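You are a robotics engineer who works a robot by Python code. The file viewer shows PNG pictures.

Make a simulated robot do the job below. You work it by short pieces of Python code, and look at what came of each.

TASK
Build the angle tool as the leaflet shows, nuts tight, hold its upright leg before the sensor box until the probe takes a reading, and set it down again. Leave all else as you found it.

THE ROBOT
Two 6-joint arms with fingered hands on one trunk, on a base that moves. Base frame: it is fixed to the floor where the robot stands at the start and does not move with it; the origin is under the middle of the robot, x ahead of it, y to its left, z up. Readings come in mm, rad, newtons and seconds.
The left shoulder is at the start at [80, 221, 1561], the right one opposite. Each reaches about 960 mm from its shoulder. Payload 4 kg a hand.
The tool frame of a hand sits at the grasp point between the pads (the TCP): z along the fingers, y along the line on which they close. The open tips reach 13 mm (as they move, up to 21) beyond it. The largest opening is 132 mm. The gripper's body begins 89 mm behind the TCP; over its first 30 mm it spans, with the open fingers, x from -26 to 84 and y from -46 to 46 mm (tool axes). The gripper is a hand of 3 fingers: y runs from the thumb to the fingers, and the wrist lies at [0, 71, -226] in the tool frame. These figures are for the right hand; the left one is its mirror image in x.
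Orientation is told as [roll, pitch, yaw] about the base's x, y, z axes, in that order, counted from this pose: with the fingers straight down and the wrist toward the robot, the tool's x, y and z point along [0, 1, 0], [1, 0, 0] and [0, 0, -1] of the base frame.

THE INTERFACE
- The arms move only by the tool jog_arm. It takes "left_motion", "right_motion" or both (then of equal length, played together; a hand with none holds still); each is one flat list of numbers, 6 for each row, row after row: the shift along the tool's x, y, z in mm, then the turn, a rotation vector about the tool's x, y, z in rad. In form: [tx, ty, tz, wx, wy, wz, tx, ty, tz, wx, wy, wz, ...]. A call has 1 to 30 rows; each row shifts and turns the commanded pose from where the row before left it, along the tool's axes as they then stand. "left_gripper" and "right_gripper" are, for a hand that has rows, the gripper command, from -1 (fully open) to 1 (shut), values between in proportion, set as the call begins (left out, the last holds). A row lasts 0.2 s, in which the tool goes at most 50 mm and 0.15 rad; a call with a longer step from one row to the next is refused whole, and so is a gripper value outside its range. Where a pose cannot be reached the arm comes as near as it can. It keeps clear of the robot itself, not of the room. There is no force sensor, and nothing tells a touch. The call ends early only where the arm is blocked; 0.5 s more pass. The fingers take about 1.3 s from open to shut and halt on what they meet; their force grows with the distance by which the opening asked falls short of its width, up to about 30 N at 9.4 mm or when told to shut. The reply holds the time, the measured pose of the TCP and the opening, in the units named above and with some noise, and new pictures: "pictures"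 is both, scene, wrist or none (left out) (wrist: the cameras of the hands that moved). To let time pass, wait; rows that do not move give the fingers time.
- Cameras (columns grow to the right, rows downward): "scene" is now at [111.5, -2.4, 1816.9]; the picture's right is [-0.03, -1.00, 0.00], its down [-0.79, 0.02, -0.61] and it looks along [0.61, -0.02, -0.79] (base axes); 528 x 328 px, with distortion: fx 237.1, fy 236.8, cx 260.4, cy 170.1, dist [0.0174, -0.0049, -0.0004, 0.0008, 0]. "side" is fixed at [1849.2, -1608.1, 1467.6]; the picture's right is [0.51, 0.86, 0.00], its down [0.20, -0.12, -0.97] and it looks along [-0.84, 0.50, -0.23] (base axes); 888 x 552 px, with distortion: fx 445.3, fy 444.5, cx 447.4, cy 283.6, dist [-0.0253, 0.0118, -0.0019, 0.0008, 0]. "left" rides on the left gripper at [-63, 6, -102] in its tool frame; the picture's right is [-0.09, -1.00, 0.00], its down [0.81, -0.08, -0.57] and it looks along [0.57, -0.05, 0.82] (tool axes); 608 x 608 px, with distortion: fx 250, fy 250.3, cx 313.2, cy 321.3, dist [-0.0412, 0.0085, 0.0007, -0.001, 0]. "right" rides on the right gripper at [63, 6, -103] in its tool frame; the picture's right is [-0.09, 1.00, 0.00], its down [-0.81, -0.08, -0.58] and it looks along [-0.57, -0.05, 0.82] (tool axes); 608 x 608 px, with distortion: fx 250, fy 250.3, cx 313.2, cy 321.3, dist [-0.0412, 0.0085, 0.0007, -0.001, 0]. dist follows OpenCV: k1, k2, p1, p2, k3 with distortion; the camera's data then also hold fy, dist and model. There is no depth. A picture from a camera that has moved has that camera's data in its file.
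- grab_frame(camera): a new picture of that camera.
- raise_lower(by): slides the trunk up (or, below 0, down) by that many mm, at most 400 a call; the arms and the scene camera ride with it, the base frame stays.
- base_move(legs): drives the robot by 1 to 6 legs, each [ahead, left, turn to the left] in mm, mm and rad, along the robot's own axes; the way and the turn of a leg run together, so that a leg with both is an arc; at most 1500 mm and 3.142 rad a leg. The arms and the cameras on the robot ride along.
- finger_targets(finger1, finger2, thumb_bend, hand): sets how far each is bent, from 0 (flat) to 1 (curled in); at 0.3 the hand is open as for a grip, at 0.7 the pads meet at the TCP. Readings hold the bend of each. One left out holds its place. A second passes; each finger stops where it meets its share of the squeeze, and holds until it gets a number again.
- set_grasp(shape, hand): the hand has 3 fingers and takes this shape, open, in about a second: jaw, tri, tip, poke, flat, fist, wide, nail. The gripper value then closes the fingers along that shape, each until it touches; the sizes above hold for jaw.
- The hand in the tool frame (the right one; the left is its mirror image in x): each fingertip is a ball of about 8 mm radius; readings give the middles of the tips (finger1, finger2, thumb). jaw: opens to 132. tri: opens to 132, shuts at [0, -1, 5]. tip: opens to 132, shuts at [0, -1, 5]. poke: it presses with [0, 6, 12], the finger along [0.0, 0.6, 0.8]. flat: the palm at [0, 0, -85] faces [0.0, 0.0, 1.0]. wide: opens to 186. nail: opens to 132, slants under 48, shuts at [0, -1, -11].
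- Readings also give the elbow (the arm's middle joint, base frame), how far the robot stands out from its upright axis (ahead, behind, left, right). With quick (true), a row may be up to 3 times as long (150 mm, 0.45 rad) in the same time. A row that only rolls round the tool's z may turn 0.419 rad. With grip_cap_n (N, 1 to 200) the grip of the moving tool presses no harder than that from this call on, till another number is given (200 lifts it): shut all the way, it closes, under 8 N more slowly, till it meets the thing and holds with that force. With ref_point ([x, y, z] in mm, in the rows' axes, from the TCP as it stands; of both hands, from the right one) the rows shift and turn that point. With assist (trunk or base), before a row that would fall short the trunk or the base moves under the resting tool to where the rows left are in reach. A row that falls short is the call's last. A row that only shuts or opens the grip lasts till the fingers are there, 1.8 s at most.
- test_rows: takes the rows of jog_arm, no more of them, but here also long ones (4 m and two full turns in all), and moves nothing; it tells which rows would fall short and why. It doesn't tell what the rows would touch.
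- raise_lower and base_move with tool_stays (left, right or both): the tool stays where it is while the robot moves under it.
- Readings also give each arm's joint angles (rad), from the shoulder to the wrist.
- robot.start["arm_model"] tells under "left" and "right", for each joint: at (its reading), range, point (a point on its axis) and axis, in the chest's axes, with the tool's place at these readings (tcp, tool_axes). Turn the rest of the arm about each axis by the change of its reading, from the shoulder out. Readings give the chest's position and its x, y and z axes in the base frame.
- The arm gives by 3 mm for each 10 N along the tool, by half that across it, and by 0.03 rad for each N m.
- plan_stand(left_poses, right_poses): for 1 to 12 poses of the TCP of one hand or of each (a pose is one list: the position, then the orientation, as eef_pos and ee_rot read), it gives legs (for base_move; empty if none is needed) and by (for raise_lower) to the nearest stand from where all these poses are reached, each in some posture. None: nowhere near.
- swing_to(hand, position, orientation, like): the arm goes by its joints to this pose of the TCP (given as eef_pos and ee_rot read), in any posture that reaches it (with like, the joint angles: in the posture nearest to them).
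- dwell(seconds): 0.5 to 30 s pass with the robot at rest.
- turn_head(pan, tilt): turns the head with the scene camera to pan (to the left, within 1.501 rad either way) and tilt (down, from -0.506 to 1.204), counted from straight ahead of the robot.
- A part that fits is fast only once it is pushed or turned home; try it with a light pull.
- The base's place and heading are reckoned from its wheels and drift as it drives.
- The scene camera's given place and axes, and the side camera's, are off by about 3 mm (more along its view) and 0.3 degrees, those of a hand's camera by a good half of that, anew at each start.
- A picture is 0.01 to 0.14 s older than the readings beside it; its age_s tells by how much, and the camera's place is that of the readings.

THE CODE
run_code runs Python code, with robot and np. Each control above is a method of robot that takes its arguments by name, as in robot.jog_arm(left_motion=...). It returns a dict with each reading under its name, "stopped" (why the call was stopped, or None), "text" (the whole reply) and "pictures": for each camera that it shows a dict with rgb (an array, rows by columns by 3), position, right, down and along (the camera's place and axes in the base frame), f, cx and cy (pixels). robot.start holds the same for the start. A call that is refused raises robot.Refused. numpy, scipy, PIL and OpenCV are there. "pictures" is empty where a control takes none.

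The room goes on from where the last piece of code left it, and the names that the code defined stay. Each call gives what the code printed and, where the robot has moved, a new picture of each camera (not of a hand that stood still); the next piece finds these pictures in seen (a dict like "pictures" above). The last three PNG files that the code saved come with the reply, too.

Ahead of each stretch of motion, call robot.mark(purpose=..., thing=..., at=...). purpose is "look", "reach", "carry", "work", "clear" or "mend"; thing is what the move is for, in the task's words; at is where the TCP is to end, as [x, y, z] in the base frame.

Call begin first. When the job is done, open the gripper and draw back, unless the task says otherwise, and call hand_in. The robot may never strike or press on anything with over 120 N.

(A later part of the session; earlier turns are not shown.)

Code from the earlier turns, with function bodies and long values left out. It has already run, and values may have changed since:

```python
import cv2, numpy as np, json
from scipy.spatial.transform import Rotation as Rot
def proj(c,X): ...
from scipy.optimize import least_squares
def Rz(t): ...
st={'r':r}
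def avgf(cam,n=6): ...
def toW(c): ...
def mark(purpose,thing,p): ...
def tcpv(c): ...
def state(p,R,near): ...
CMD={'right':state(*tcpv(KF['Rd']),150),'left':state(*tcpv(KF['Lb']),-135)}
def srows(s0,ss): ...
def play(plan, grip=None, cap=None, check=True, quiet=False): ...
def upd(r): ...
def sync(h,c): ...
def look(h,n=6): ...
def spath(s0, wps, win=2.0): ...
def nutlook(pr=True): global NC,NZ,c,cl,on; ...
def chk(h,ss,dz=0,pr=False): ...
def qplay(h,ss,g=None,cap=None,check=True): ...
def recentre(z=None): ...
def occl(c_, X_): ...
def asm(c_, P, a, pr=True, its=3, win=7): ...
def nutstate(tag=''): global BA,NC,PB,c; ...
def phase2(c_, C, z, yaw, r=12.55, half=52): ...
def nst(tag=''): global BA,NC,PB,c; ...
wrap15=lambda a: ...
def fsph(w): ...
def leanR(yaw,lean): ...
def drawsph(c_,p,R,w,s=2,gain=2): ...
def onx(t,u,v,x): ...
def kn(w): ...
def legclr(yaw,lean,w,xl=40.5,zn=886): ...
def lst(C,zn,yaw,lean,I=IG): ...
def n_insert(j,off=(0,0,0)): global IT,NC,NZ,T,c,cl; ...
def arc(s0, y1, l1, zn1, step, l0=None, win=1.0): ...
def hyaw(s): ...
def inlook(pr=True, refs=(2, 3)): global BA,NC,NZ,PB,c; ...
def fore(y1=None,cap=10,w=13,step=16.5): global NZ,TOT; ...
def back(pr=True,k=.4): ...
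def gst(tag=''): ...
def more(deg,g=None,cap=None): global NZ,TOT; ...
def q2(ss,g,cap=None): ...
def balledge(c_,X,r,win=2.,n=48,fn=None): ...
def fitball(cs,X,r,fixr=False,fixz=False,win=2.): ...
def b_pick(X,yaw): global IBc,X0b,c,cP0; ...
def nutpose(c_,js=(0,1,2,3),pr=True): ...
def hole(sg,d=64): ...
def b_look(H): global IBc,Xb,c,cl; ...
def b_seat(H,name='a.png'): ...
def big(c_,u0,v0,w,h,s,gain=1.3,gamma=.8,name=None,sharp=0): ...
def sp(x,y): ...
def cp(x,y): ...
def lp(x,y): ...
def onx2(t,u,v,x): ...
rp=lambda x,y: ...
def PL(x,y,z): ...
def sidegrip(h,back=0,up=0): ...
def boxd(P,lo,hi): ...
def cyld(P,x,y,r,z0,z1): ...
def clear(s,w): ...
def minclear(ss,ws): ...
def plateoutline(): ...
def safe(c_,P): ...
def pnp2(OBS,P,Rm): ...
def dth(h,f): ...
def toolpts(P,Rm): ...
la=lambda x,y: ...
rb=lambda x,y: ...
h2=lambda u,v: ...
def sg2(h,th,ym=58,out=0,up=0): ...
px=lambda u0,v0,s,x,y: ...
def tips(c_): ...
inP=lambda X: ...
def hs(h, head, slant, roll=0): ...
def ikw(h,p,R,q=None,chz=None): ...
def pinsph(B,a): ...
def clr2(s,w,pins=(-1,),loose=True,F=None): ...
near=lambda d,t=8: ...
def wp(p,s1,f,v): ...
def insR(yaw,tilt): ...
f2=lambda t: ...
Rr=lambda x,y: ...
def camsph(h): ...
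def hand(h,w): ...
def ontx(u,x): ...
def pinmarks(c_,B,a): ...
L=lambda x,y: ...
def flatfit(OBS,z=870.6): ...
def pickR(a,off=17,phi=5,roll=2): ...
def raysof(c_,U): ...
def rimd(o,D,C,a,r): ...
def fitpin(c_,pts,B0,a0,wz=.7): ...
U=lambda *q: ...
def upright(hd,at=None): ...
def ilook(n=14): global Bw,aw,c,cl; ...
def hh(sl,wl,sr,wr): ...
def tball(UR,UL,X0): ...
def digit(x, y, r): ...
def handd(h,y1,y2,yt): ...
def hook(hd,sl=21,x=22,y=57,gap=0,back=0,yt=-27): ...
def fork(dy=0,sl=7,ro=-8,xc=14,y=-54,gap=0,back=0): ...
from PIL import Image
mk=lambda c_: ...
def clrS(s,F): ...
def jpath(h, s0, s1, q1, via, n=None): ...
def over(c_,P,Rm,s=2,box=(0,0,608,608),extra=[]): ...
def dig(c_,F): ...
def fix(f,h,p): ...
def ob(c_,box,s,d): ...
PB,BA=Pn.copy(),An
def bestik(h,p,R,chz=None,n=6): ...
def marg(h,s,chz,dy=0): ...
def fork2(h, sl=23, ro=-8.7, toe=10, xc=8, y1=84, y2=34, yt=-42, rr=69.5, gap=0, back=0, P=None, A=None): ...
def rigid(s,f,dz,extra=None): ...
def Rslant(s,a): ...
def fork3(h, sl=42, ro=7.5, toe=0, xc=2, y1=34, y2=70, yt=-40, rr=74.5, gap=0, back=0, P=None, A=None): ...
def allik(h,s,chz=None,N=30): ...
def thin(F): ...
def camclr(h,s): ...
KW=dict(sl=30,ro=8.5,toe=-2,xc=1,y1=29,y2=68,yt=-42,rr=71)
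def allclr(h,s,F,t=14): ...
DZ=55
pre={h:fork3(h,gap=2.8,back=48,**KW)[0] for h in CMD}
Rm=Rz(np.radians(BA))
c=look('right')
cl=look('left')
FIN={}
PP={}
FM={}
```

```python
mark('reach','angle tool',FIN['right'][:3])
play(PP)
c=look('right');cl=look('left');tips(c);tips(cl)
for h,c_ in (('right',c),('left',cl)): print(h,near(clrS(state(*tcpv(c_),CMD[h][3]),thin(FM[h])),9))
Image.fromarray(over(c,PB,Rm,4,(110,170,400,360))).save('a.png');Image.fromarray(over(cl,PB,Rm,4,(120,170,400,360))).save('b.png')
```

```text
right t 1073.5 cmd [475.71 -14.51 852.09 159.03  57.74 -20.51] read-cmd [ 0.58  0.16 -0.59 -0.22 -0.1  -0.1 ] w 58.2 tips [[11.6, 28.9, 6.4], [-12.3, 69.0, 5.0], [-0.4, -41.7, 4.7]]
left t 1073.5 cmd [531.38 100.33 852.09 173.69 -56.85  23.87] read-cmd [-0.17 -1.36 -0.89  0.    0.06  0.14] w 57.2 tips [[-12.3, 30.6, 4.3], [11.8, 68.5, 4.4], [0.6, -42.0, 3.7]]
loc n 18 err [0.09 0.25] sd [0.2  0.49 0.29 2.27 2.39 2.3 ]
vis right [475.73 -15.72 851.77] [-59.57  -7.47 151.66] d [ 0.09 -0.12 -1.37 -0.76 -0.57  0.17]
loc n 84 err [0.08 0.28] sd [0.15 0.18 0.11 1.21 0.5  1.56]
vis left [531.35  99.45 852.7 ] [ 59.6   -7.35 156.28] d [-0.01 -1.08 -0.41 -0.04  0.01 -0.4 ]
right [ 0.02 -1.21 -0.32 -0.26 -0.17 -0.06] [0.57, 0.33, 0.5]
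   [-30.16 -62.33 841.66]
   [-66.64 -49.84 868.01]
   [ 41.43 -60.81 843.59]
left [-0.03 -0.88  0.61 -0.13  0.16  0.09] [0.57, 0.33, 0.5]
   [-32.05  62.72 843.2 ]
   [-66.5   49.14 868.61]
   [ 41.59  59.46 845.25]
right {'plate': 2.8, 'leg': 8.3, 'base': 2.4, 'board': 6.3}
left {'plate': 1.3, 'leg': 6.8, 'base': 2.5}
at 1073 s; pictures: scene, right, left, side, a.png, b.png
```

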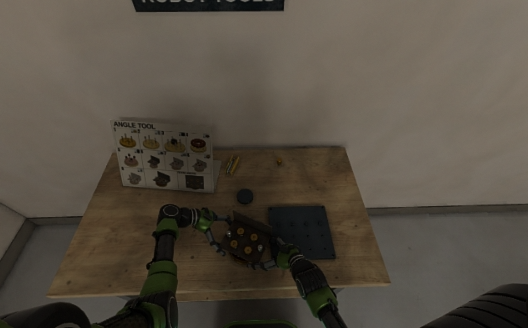

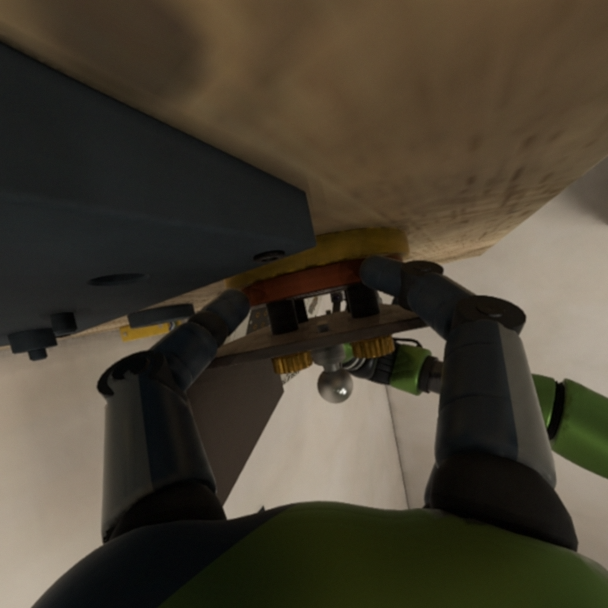

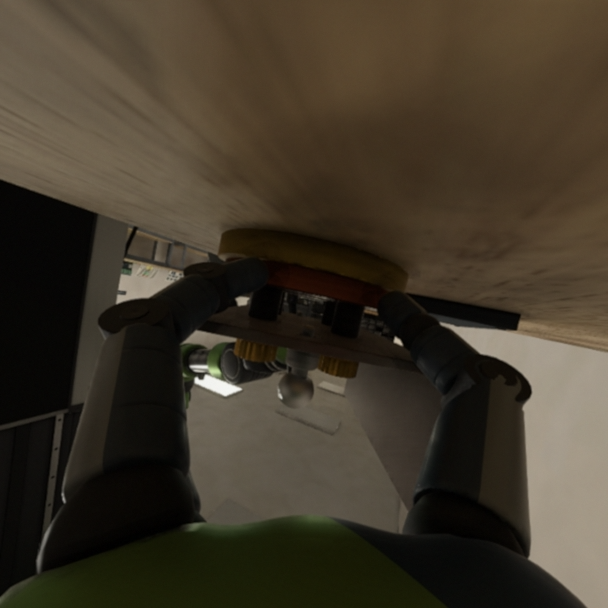

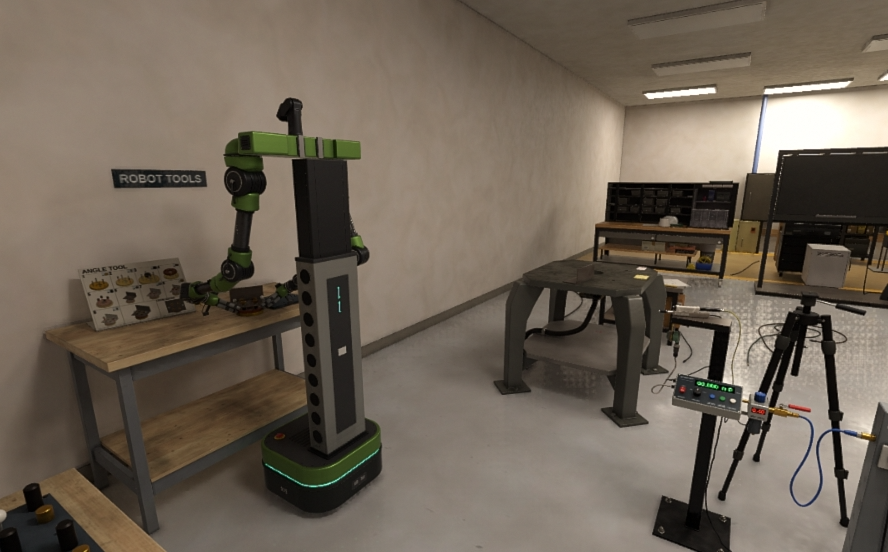

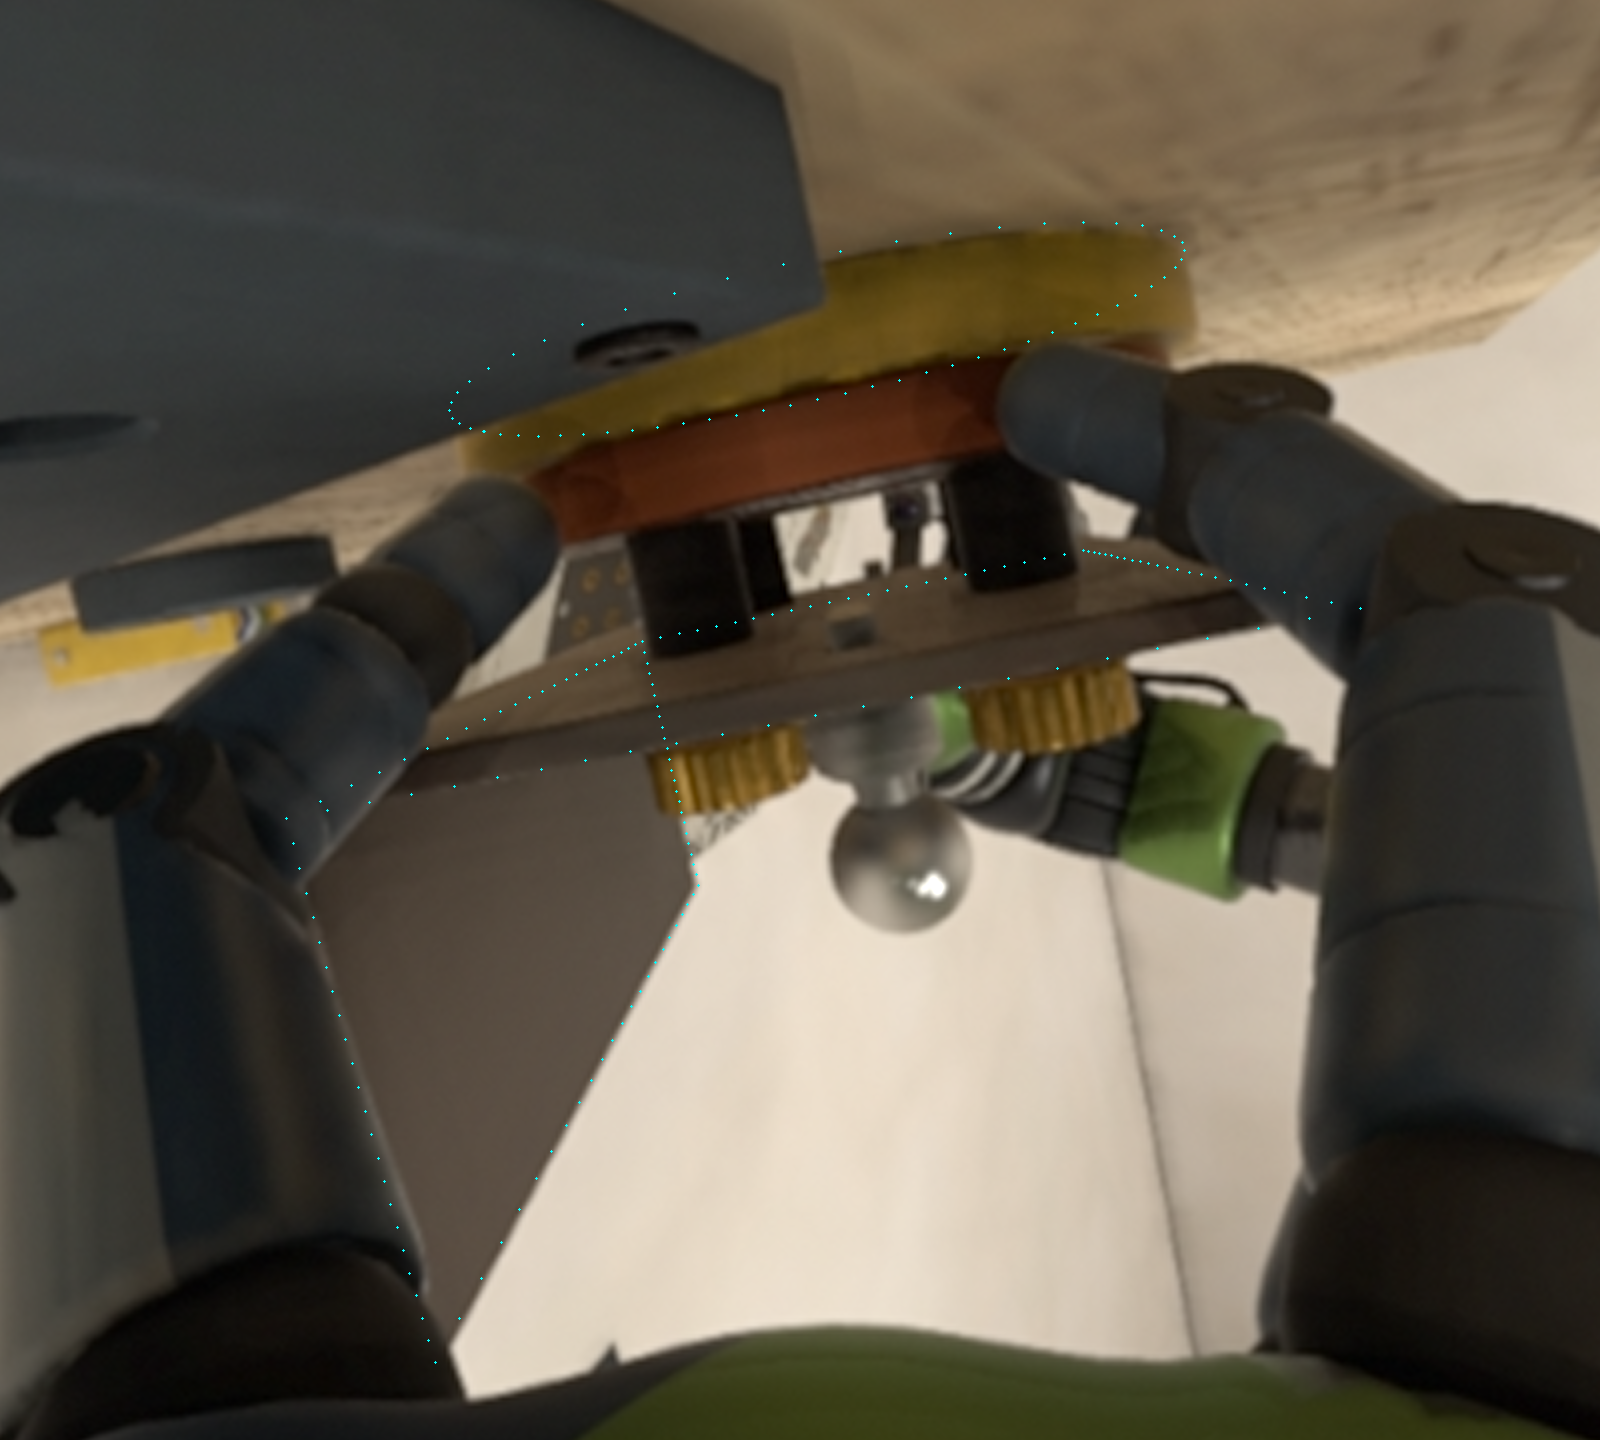

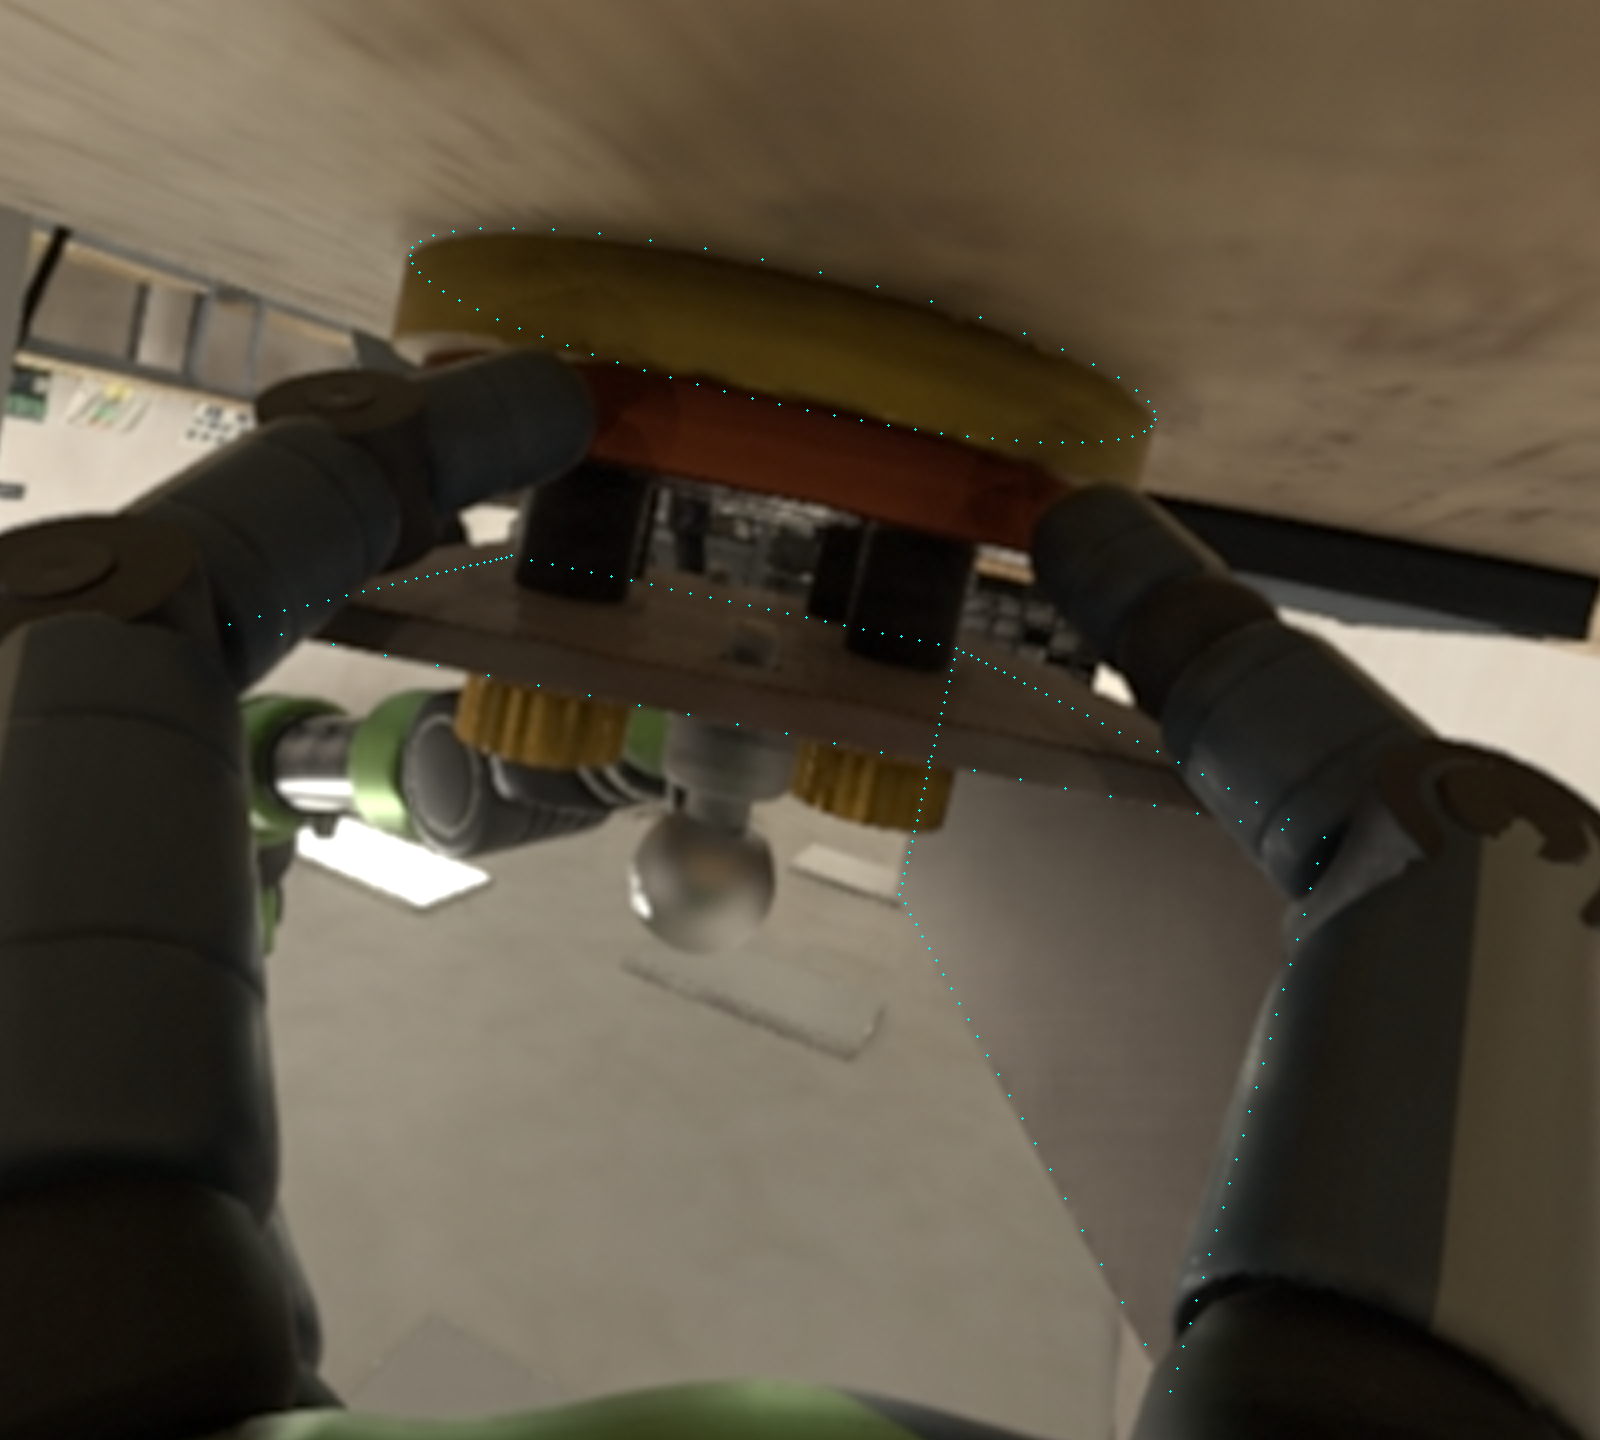

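```python
cC0,clC0=c,cl
def brass(f,uv,r=(26,16)):
    im=f['rgb'].astype(np.float32);u,v=np.array(uv,float)
    for it in range(3):
        u0,v0=int(round(u))-r[0],int(round(v))-r[1];w=im[v0:v0+2*r[1]+1,u0:u0+2*r[0]+1];w=cv2.GaussianBlur(w,(0,0),.8);R_,G_,B_=w[...,0],w[...,1],w[...,2]
        m=np.clip(((R_-B_)/(R_+8)-.5)*8,0,1)*np.clip((G_/(R_+1)-.5)*10,0,1)*np.clip((.9-G_/(R_+1))*10,0,1);yy,xx=np.mgrid[:m.shape[0],:m.shape[1]];s_=m.sum()+1e-6;u,v=u0+(m*xx).sum()/s_,v0+(m*yy).sum()/s_
    return np.array([u,v,s_])
UV={'right':[(292,363),(373,347)],'left':[(256,350),(338,366)]}
LOG=[]
def track(pr=True):
    o=[]
    for h in UV:
        f=robot.grab_frame(camera=h)['pictures'][h];LOG.append((h,f));b=[brass(f,uv) for uv in UV[h]];UV[h]=[x[:2] for x in b];o+=b
    o=np.array(o)
    if pr: print(o[:,:2].ravel().round(1),o[:,2].round(0))
    return o[:,:2].ravel()
T0=track();track()
mark('carry','angle tool',FIN['right'][:3]+[0,0,16])
r=upd(robot.raise_lower(by=16));print(r['time'],r['right_bend'],r['left_bend'])
for h in CMD: CMD[h][2]+=16
T1=track()
for i in range(7):
    T2=track()
    if np.abs(T2-T1).max()>12:
        print('creeps: down');mark('mend','angle tool',FIN['right'][:3]);upd(robot.raise_lower(by=-16))
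        for h in CMD: CMD[h][2]-=16
        break
```

```text
[291.5 361.9 372.8 346.8 255.  350.8 337.5 366.2] [592. 695. 670. 576.]
[291.5 361.9 372.8 346.9 254.8 350.9 337.3 366.2] [593. 697. 673. 561.]
1074.6 [0.57, 0.33, 0.5] [0.57, 0.33, 0.5]
[280.  350.6 354.8 334.6 262.  340.7 344.8 356.7] [733. 735. 509. 371.]
[275.4 351.5 349.9 334.8 267.1 346.1 349.7 362. ] [702. 735. 429. 325.]
[272.8 354.  347.8 337.8 267.1 346.2 349.5 362.1] [668. 701. 412. 315.]
[272.7 354.  347.6 337.7 267.  346.2 349.5 362.2] [663. 709. 414. 317.]
[272.7 354.  347.8 337.8 267.1 346.3 349.5 362.2] [664. 692. 415. 316.]
[272.7 354.  347.7 337.8 267.1 346.3 349.6 362.2] [665. 700. 417. 315.]
[272.8 354.  347.8 337.9 267.  346.3 349.5 362.2] [666. 695. 413. 312.]
[272.7 354.  347.6 337.7 267.1 346.3 349.6 362.2] [666. 710. 415. 314.]
at 1075 s; pictures: scene, right, left, side
```

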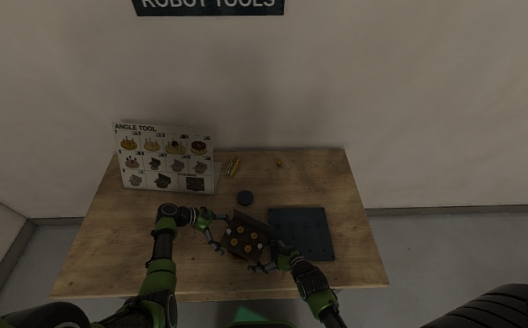

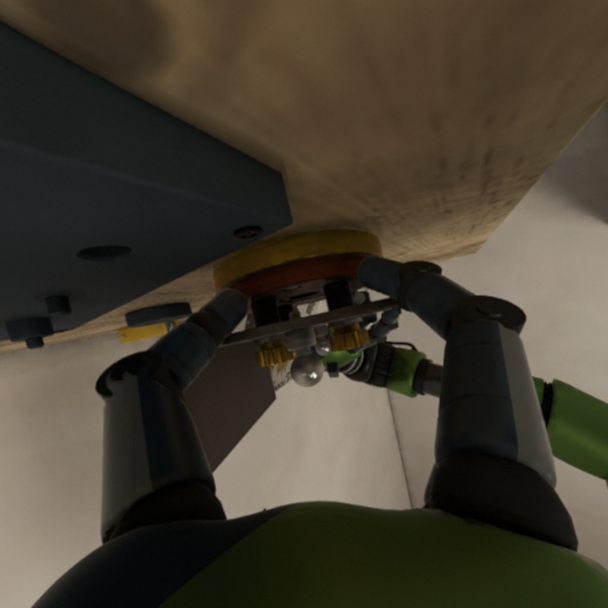

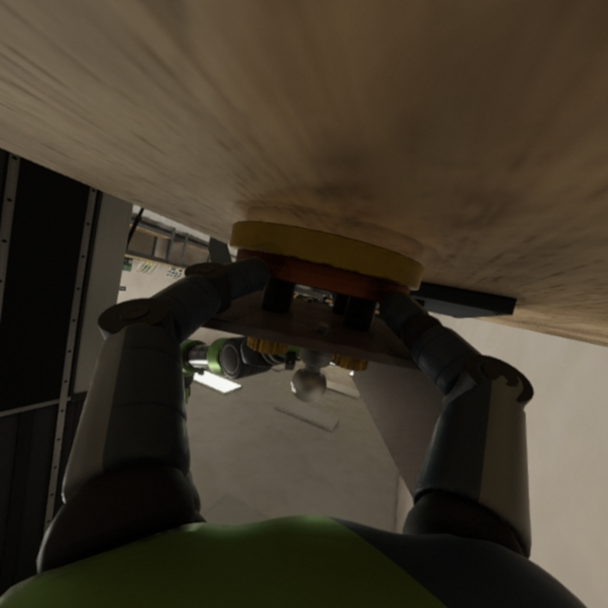

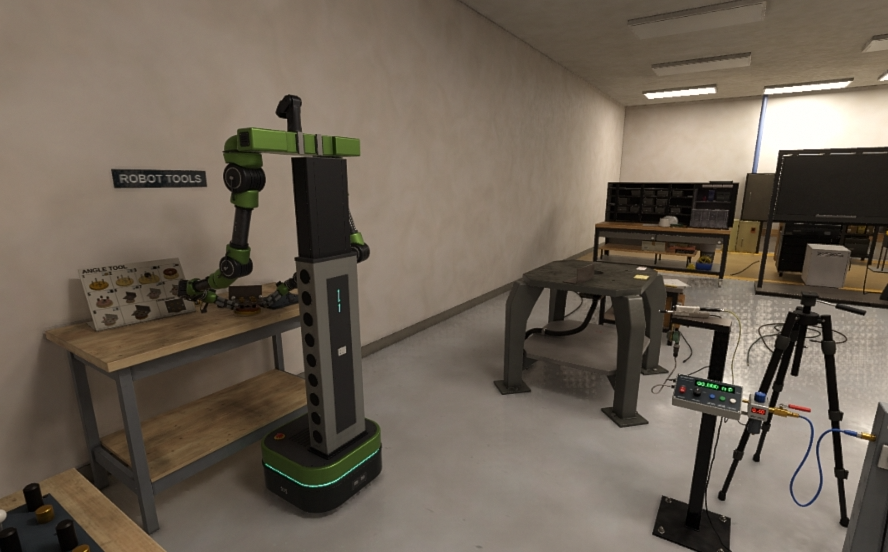

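```python
c=look('right');cl=look('left');tips(c);tips(cl)
big(c,150,200,320,290,5,gain=2,gamma=.75,name='a.png');big(cl,160,190,320,290,5,gain=2.2,gamma=.75,name='b.png')
sc=toW(avgf('scene',8));big(sc,190,190,120,100,12,gain=1.8,name='c.png');
```

```text
loc n 19 err [0.04 0.1 ] sd [0.21 0.37 0.33 1.75 2.2  1.74]
vis right [469.01 -17.24 860.39] [-58.9   -8.6  151.79] d [-0.8   0.18  0.18  1.33  0.03  1.12]
loc n 104 err [0.08 0.23] sd [0.13 0.12 0.11 0.93 0.34 0.96]
vis left [535.49 104.78 867.3 ] [ 59.99  -7.87 156.37] d [-1.3  -1.18  0.23 -1.3  -0.75 -0.21]
right [-6.7  -2.72 -7.7  -1.31 -0.58  0.83] [0.57, 0.33, 0.5]
   [-35.41 -67.58 851.39]
   [-71.75 -54.22 877.84]
   [ 37.84 -66.47 851.52]
left [ 4.11  4.45 -0.79  0.52 -0.25  0.32] [0.57, 0.33, 0.5]
   [-29.12  68.74 857.93]
   [-64.92  55.69 883.9 ]
   [ 42.93  66.1  859.51]
at 1075 s; pictures: a.png, b.png, c.png
```

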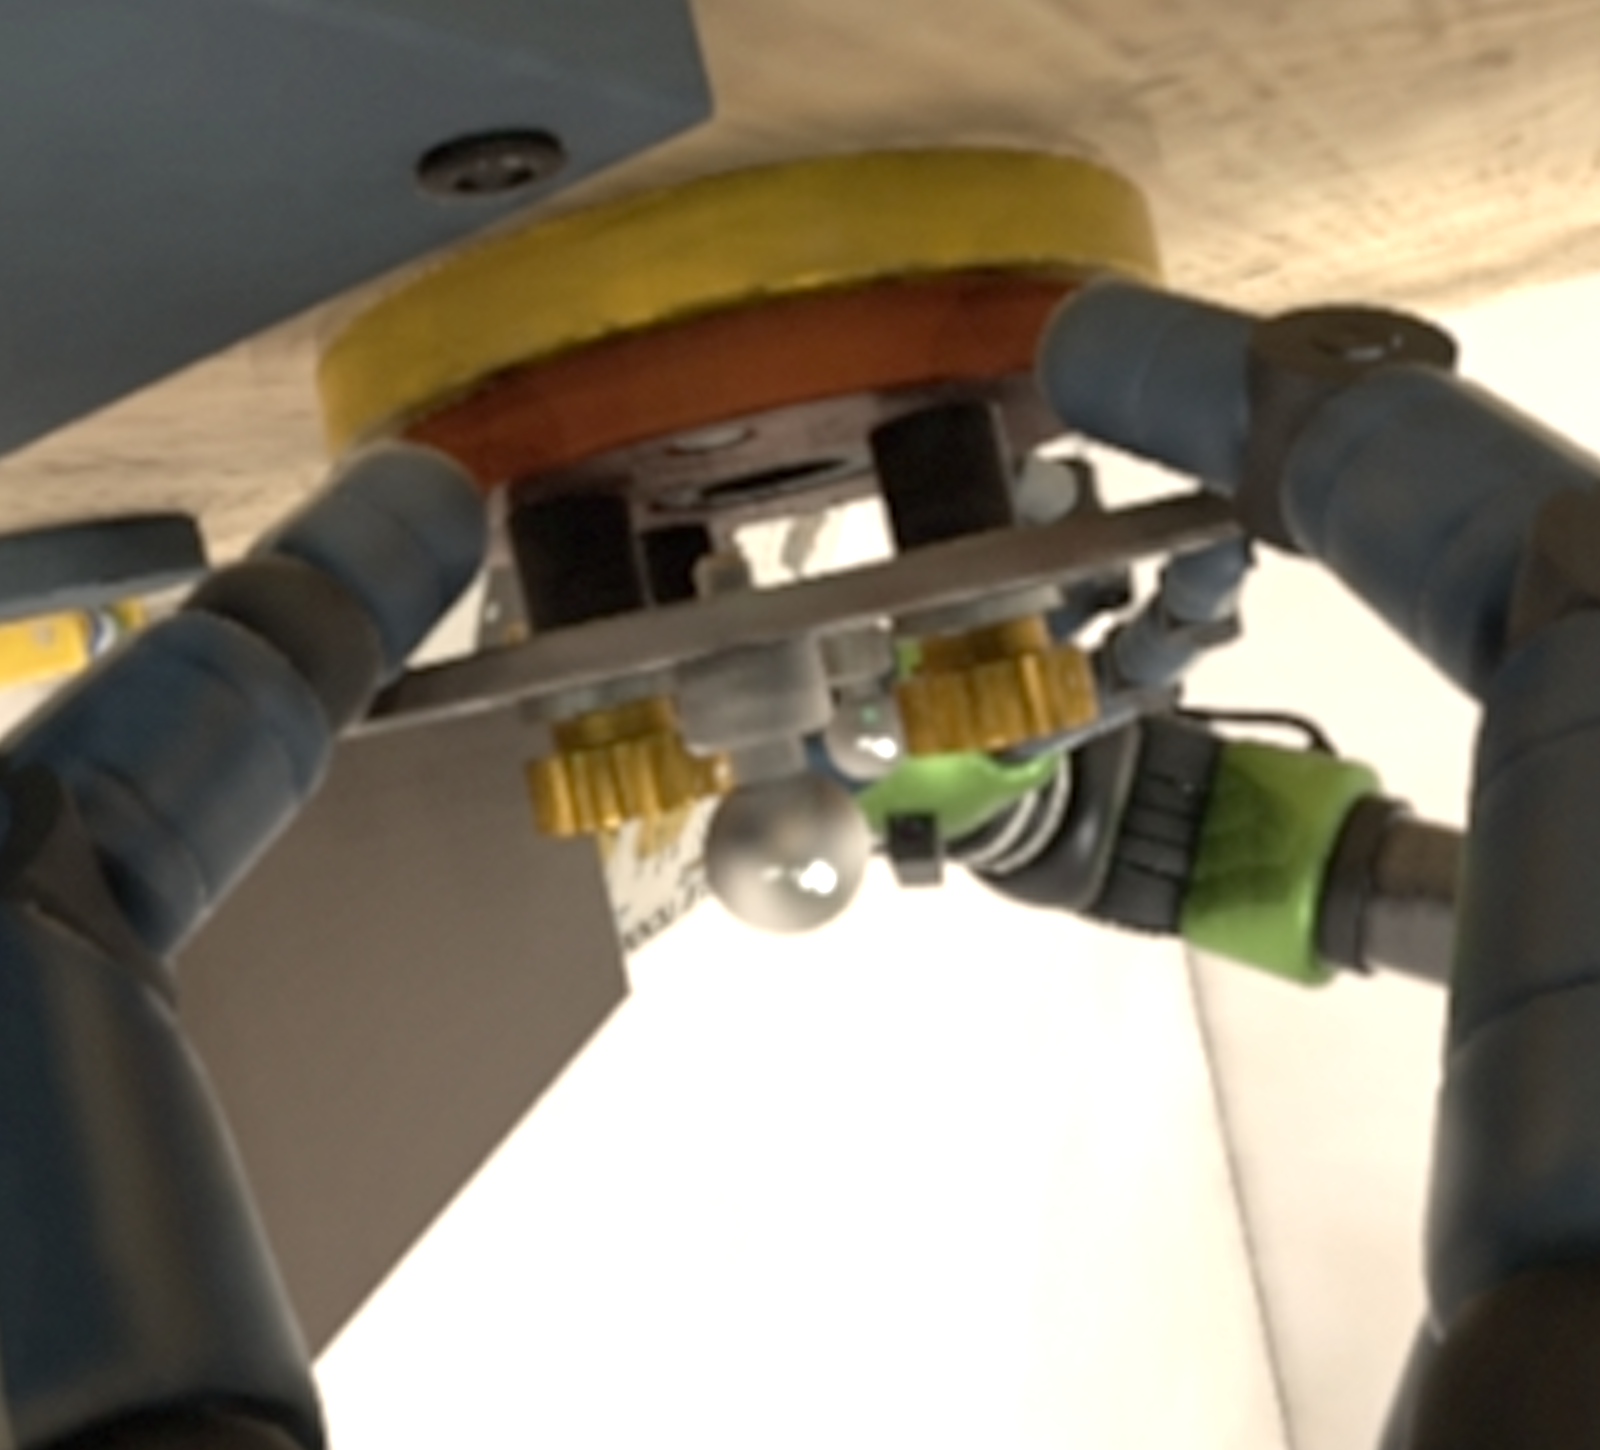

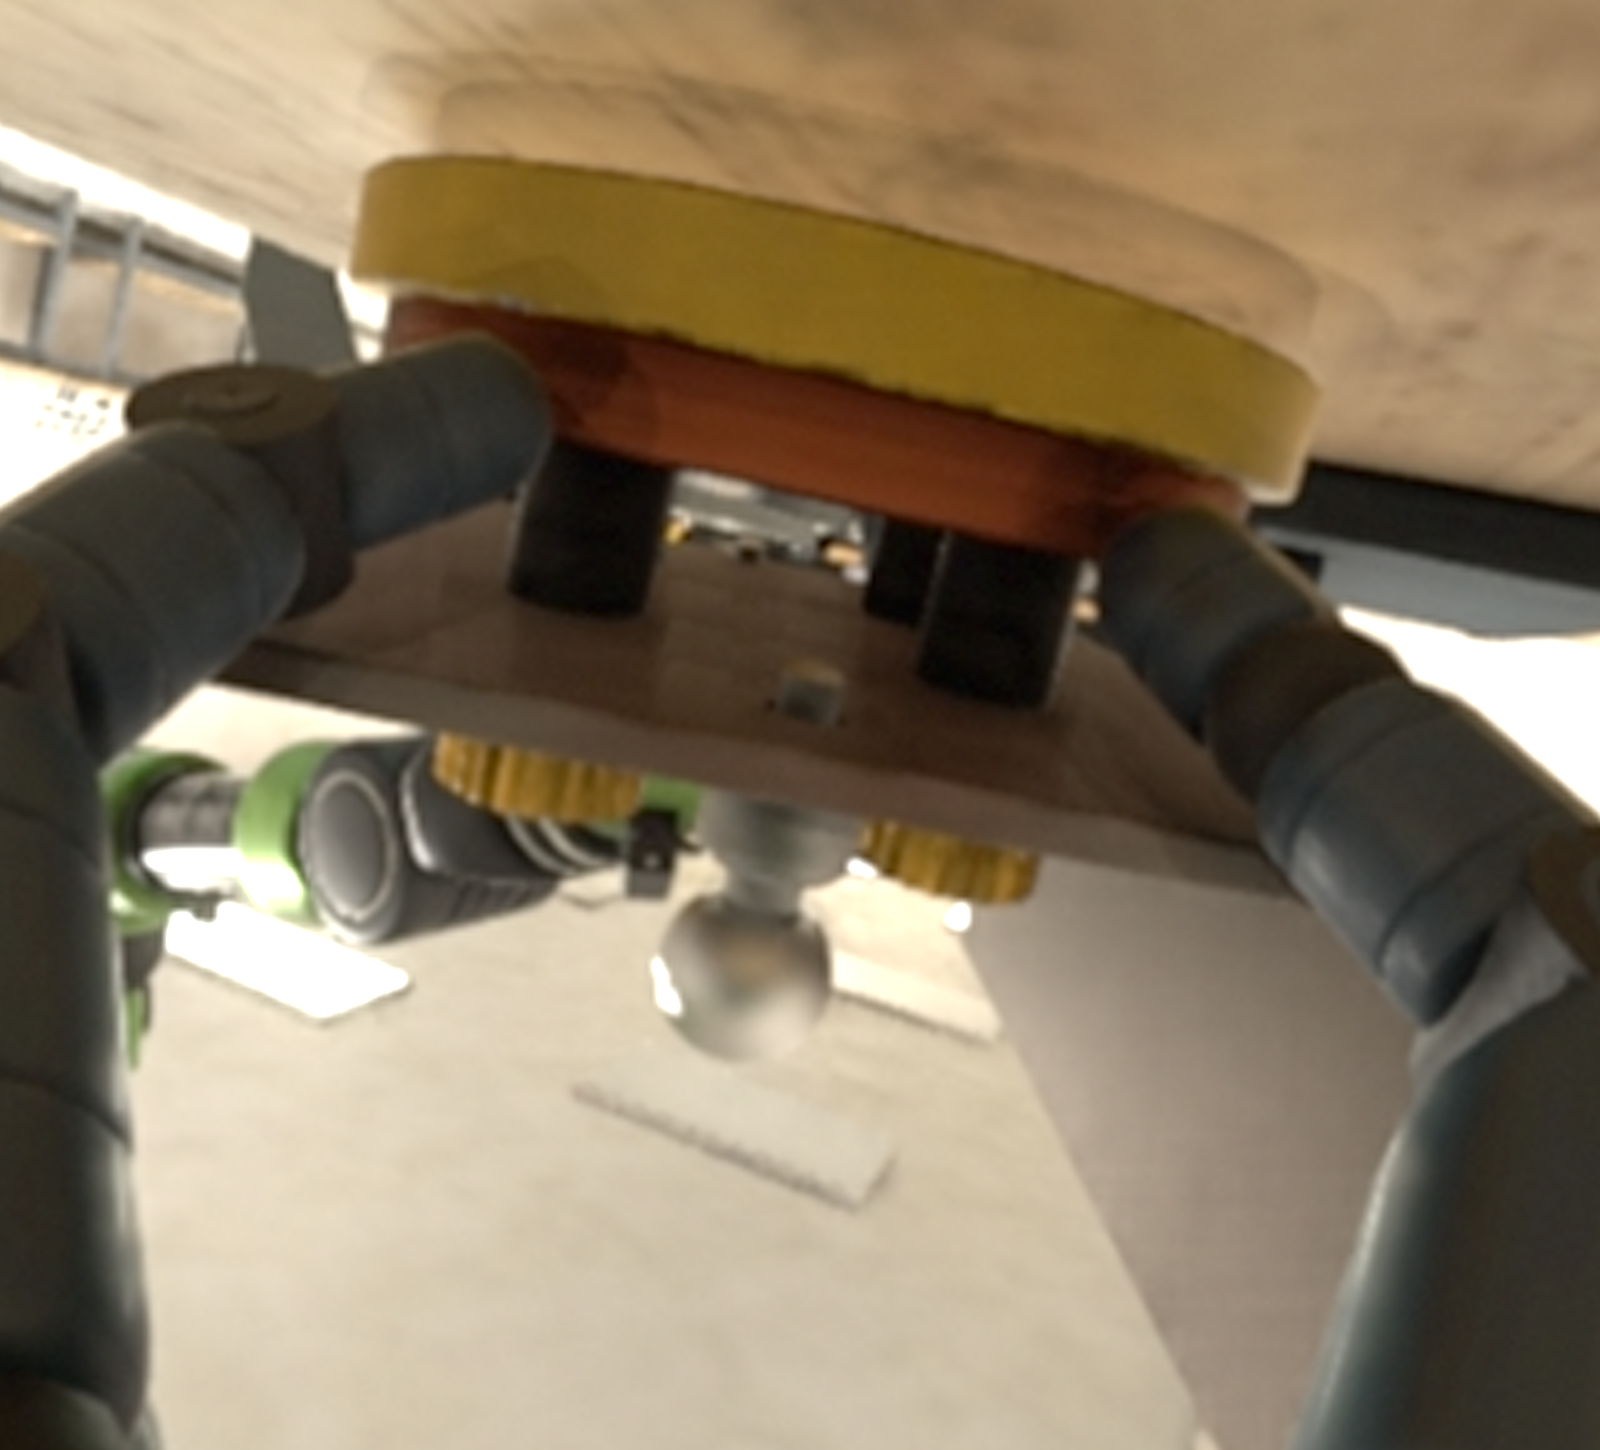

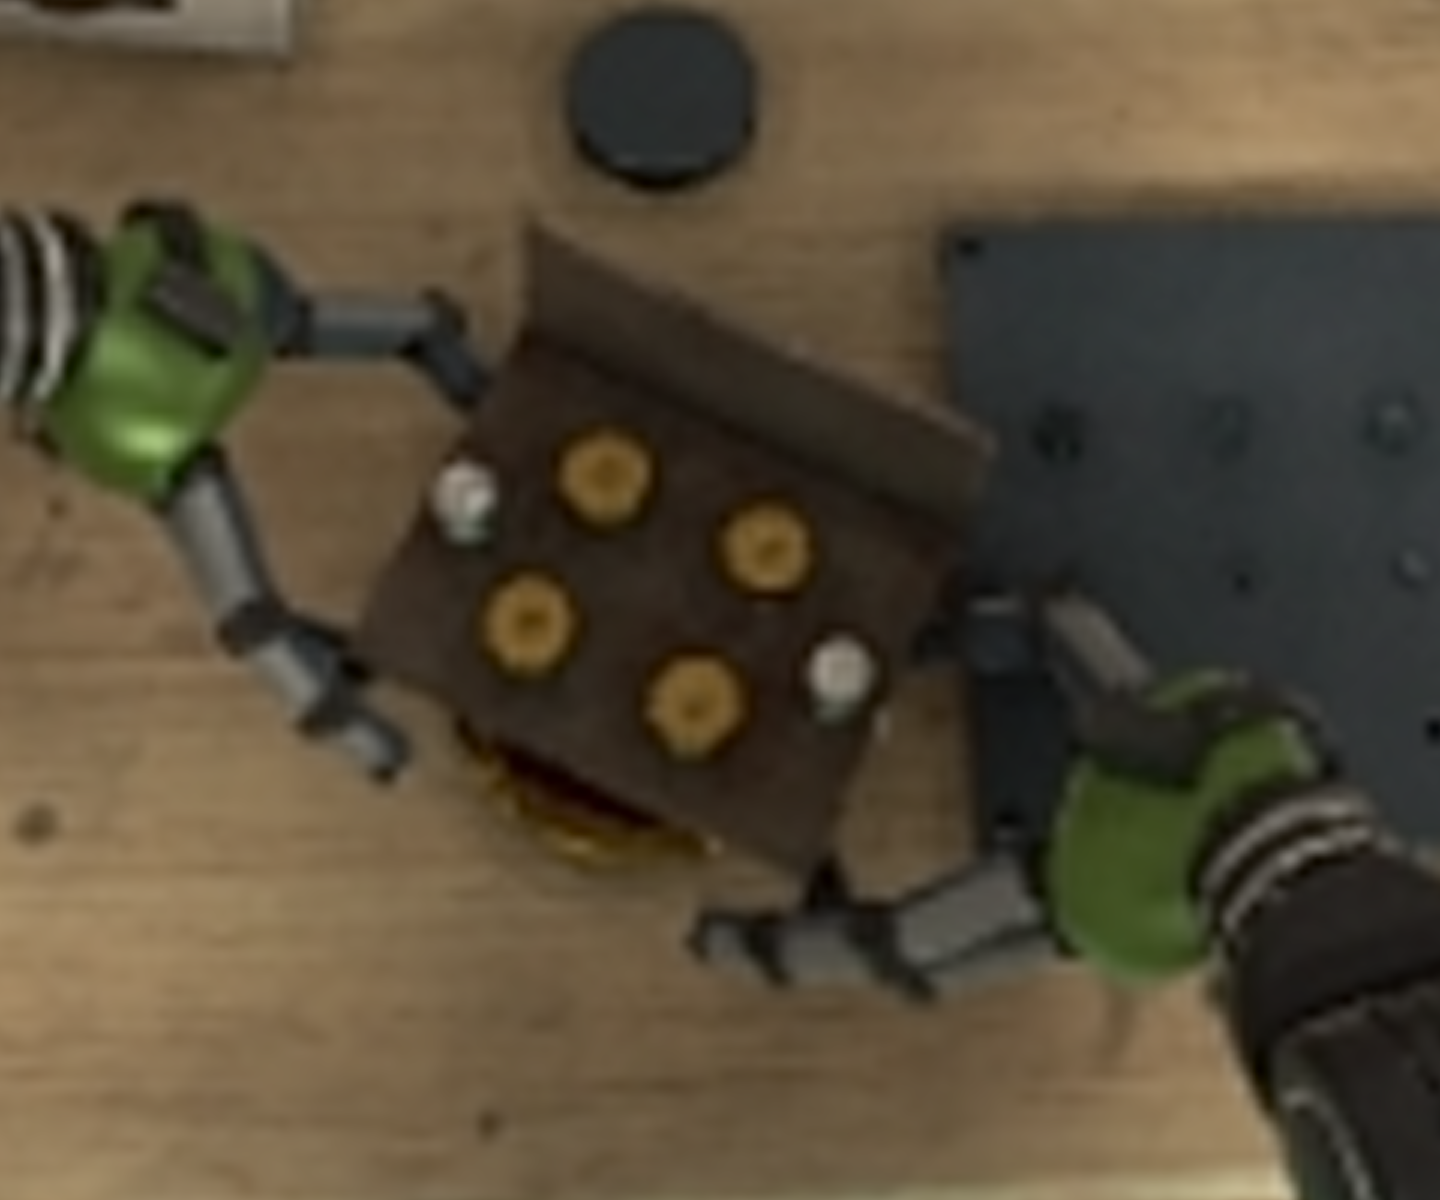

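```python
def fitT(pts,curves,P,R,pr=True):
    # pts: (frame, plate point, pixel); curves: (frame, plate polyline, [pixels])
    def f(q):
        Pq=P+q[:3];Rq=Rot.from_rotvec(q[3:]).as_matrix()@R;o=[proj(c_,Pq+Rq@np.array(X,float))-u for c_,X,u in pts]
        for c_,C,us in curves:
            uv=proj(c_,Pq+C@Rq.T);a,d=uv[:-1],np.diff(uv,axis=0)
            for u in us:
                t=np.clip(((u-a)*d).sum(1)/(d*d).sum(1),0,1);e=a+t[:,None]*d-u;k=(e*e).sum(1).argmin();o.append([np.sign(np.cross(d[k],e[k]))*np.linalg.norm(e[k])])
        return np.concatenate(o)
    s=least_squares(f,np.zeros(6),loss='soft_l1',f_scale=.7,x_scale=[1,1,1,.01,.01,.01]);P=P+s.x[:3];R=Rot.from_rotvec(s.x[3:]).as_matrix()@R
    if pr: print('plate',P,'ypr',np.degrees(Rot.from_matrix(R).as_euler('ZYX')),'res',s.fun.round(1))
    return P,R
def arc(r,z,a0,a1): a=np.radians(np.linspace(a0,a1,60));return np.c_[r*np.cos(a),r*np.sin(a),np.full(60,z)]
def line(A_,B_): return np.linspace(A_,B_,30)
pa=lambda x,y:px(150,200,5,x,y);pb=lambda x,y:px(160,190,5,x,y)
pts=[(c,(0,-63.7,22.6),pa(785,855)),(c,(0,63.7,22.6),pa(865,735)),(c,(66.5,79.6,70),pa(631,993)),(cl,(0,63.7,22.6),pb(740,975))]
curves=[(c,line((66.5,-79.6,70),(66.5,79.6,70)),[pa(320,1355),pa(470,1178)]),(cl,line((66.5,-79.6,70),(66.5,79.6,70)),[pb(1000,1010),pb(1190,1385)]),
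 (c,line((-53.6,-79.6,0),(66.5,-79.6,0)),[pa(400,724),pa(1200,532)]),(cl,line((-53.6,79.6,0),(66.5,79.6,0)),[pb(260,697),pb(1250,890)]),
 (c,arc(64.2,-50.2,-170,-10),[pa(900,148),pa(1050,160),pa(700,178)]),(cl,arc(64.2,-50.2,10,170),[pb(480,156),pb(800,205),pb(1100,285),pb(1280,358)])]
Pt,Rt=fitT(pts,curves,PB+[5,0,8],Rm)
def report(P,R):
    B_=P+arc(64.65,-50.4,0,360)@R.T;print('base lowest',B_[:,2].min().round(1),'at',B_[:,2].argmin()*6.1,'highest',B_[:,2].max().round(1))
    for h,c_ in (('right',c),('left',cl)):
        p,Rh=tcpv(c_);print(h,'tips in tool',[(R.T@(p+Rh@(np.array(t)+[0,1.3,1.8])-P)+[0,0,870.7]).round(1).tolist() for t in st['r'][h+'_fingertips']])
report(Pt,Rt)
Image.fromarray(over(c,Pt,Rt,5,(150,200,320,290))).save('a.png');Image.fromarray(over(cl,Pt,Rt,5,(160,190,320,290))).save('b.png')
print(st['r']['text'])
```

```text
plate [512.7   45.59 877.1 ] ypr [-25.59   0.37   4.93] res [-0.3 -0.6  0.5 -0.2 -0.  -0.3  1.2 -0.7  0.   0.2  0.8  0.2  1.  -2.1 -0.2  0.8 -0.4  1.4 -0.3 -0.4 -0.2  0.1  0.2]
base lowest 821.3 at 274.5 highest 832.5
right tips in tool [[-43.7, -75.7, 851.1], [-80.1, -60.0, 876.1], [29.6, -74.9, 851.7]]
left tips in tool [[-36.8, 60.6, 846.0], [-72.8, 50.0, 872.7], [35.3, 57.8, 848.3]]
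time: 1074.6
left_eef_pos: [-473.3, -1444.4, 865.4]
left_ee_rot: [1.046, -0.136, 0.082]
left_grip_width: 57.2
left_shape: fingers
left_bend: [0.57, 0.33, 0.5]
left_fingertips: [[-12.0, 29.0, 4.7], [11.8, 68.5, 4.4], [0.6, -42.0, 3.7]]
left_joint angles: [0.215, 0.157, 0.0, 1.138, 1.121, -1.358, 2.69]
left_elbow: [-158.5, -1423.7, 1120.3]
right_eef_pos: [-476.0, -1305.4, 862.0]
right_ee_rot: [-1.032, -0.147, 0.004]
right_grip_width: 57.8
right_shape: fingers
right_bend: [0.57, 0.33, 0.5]
right_fingertips: [[11.5, 28.6, 5.5], [-12.3, 69.0, 5.0], [-0.1, -43.7, 3.3]]
right_joint angles: [-0.335, -0.449, 0.0, 1.703, 0.11, -0.185, -1.941]
right_elbow: [-212.4, -883.3, 1128.0]
trunk travel left (down, up): [-738.0, 102.0]
robot x, y, heading: [-118.2, -1129.7, -2.646]
stands out: [560.0, 290.0, 372.0, 328.0]
chest position: [-123.3, -1132.2, 1483.5]
chest axes: [[-0.8799, -0.4751, -0.003], [0.4751, -0.8799, -0.0003], [-0.0025, -0.0017, 1.0]]
head pan, tilt: [-0.031, 0.915]
at 1075 s; pictures: a.png, b.png
```

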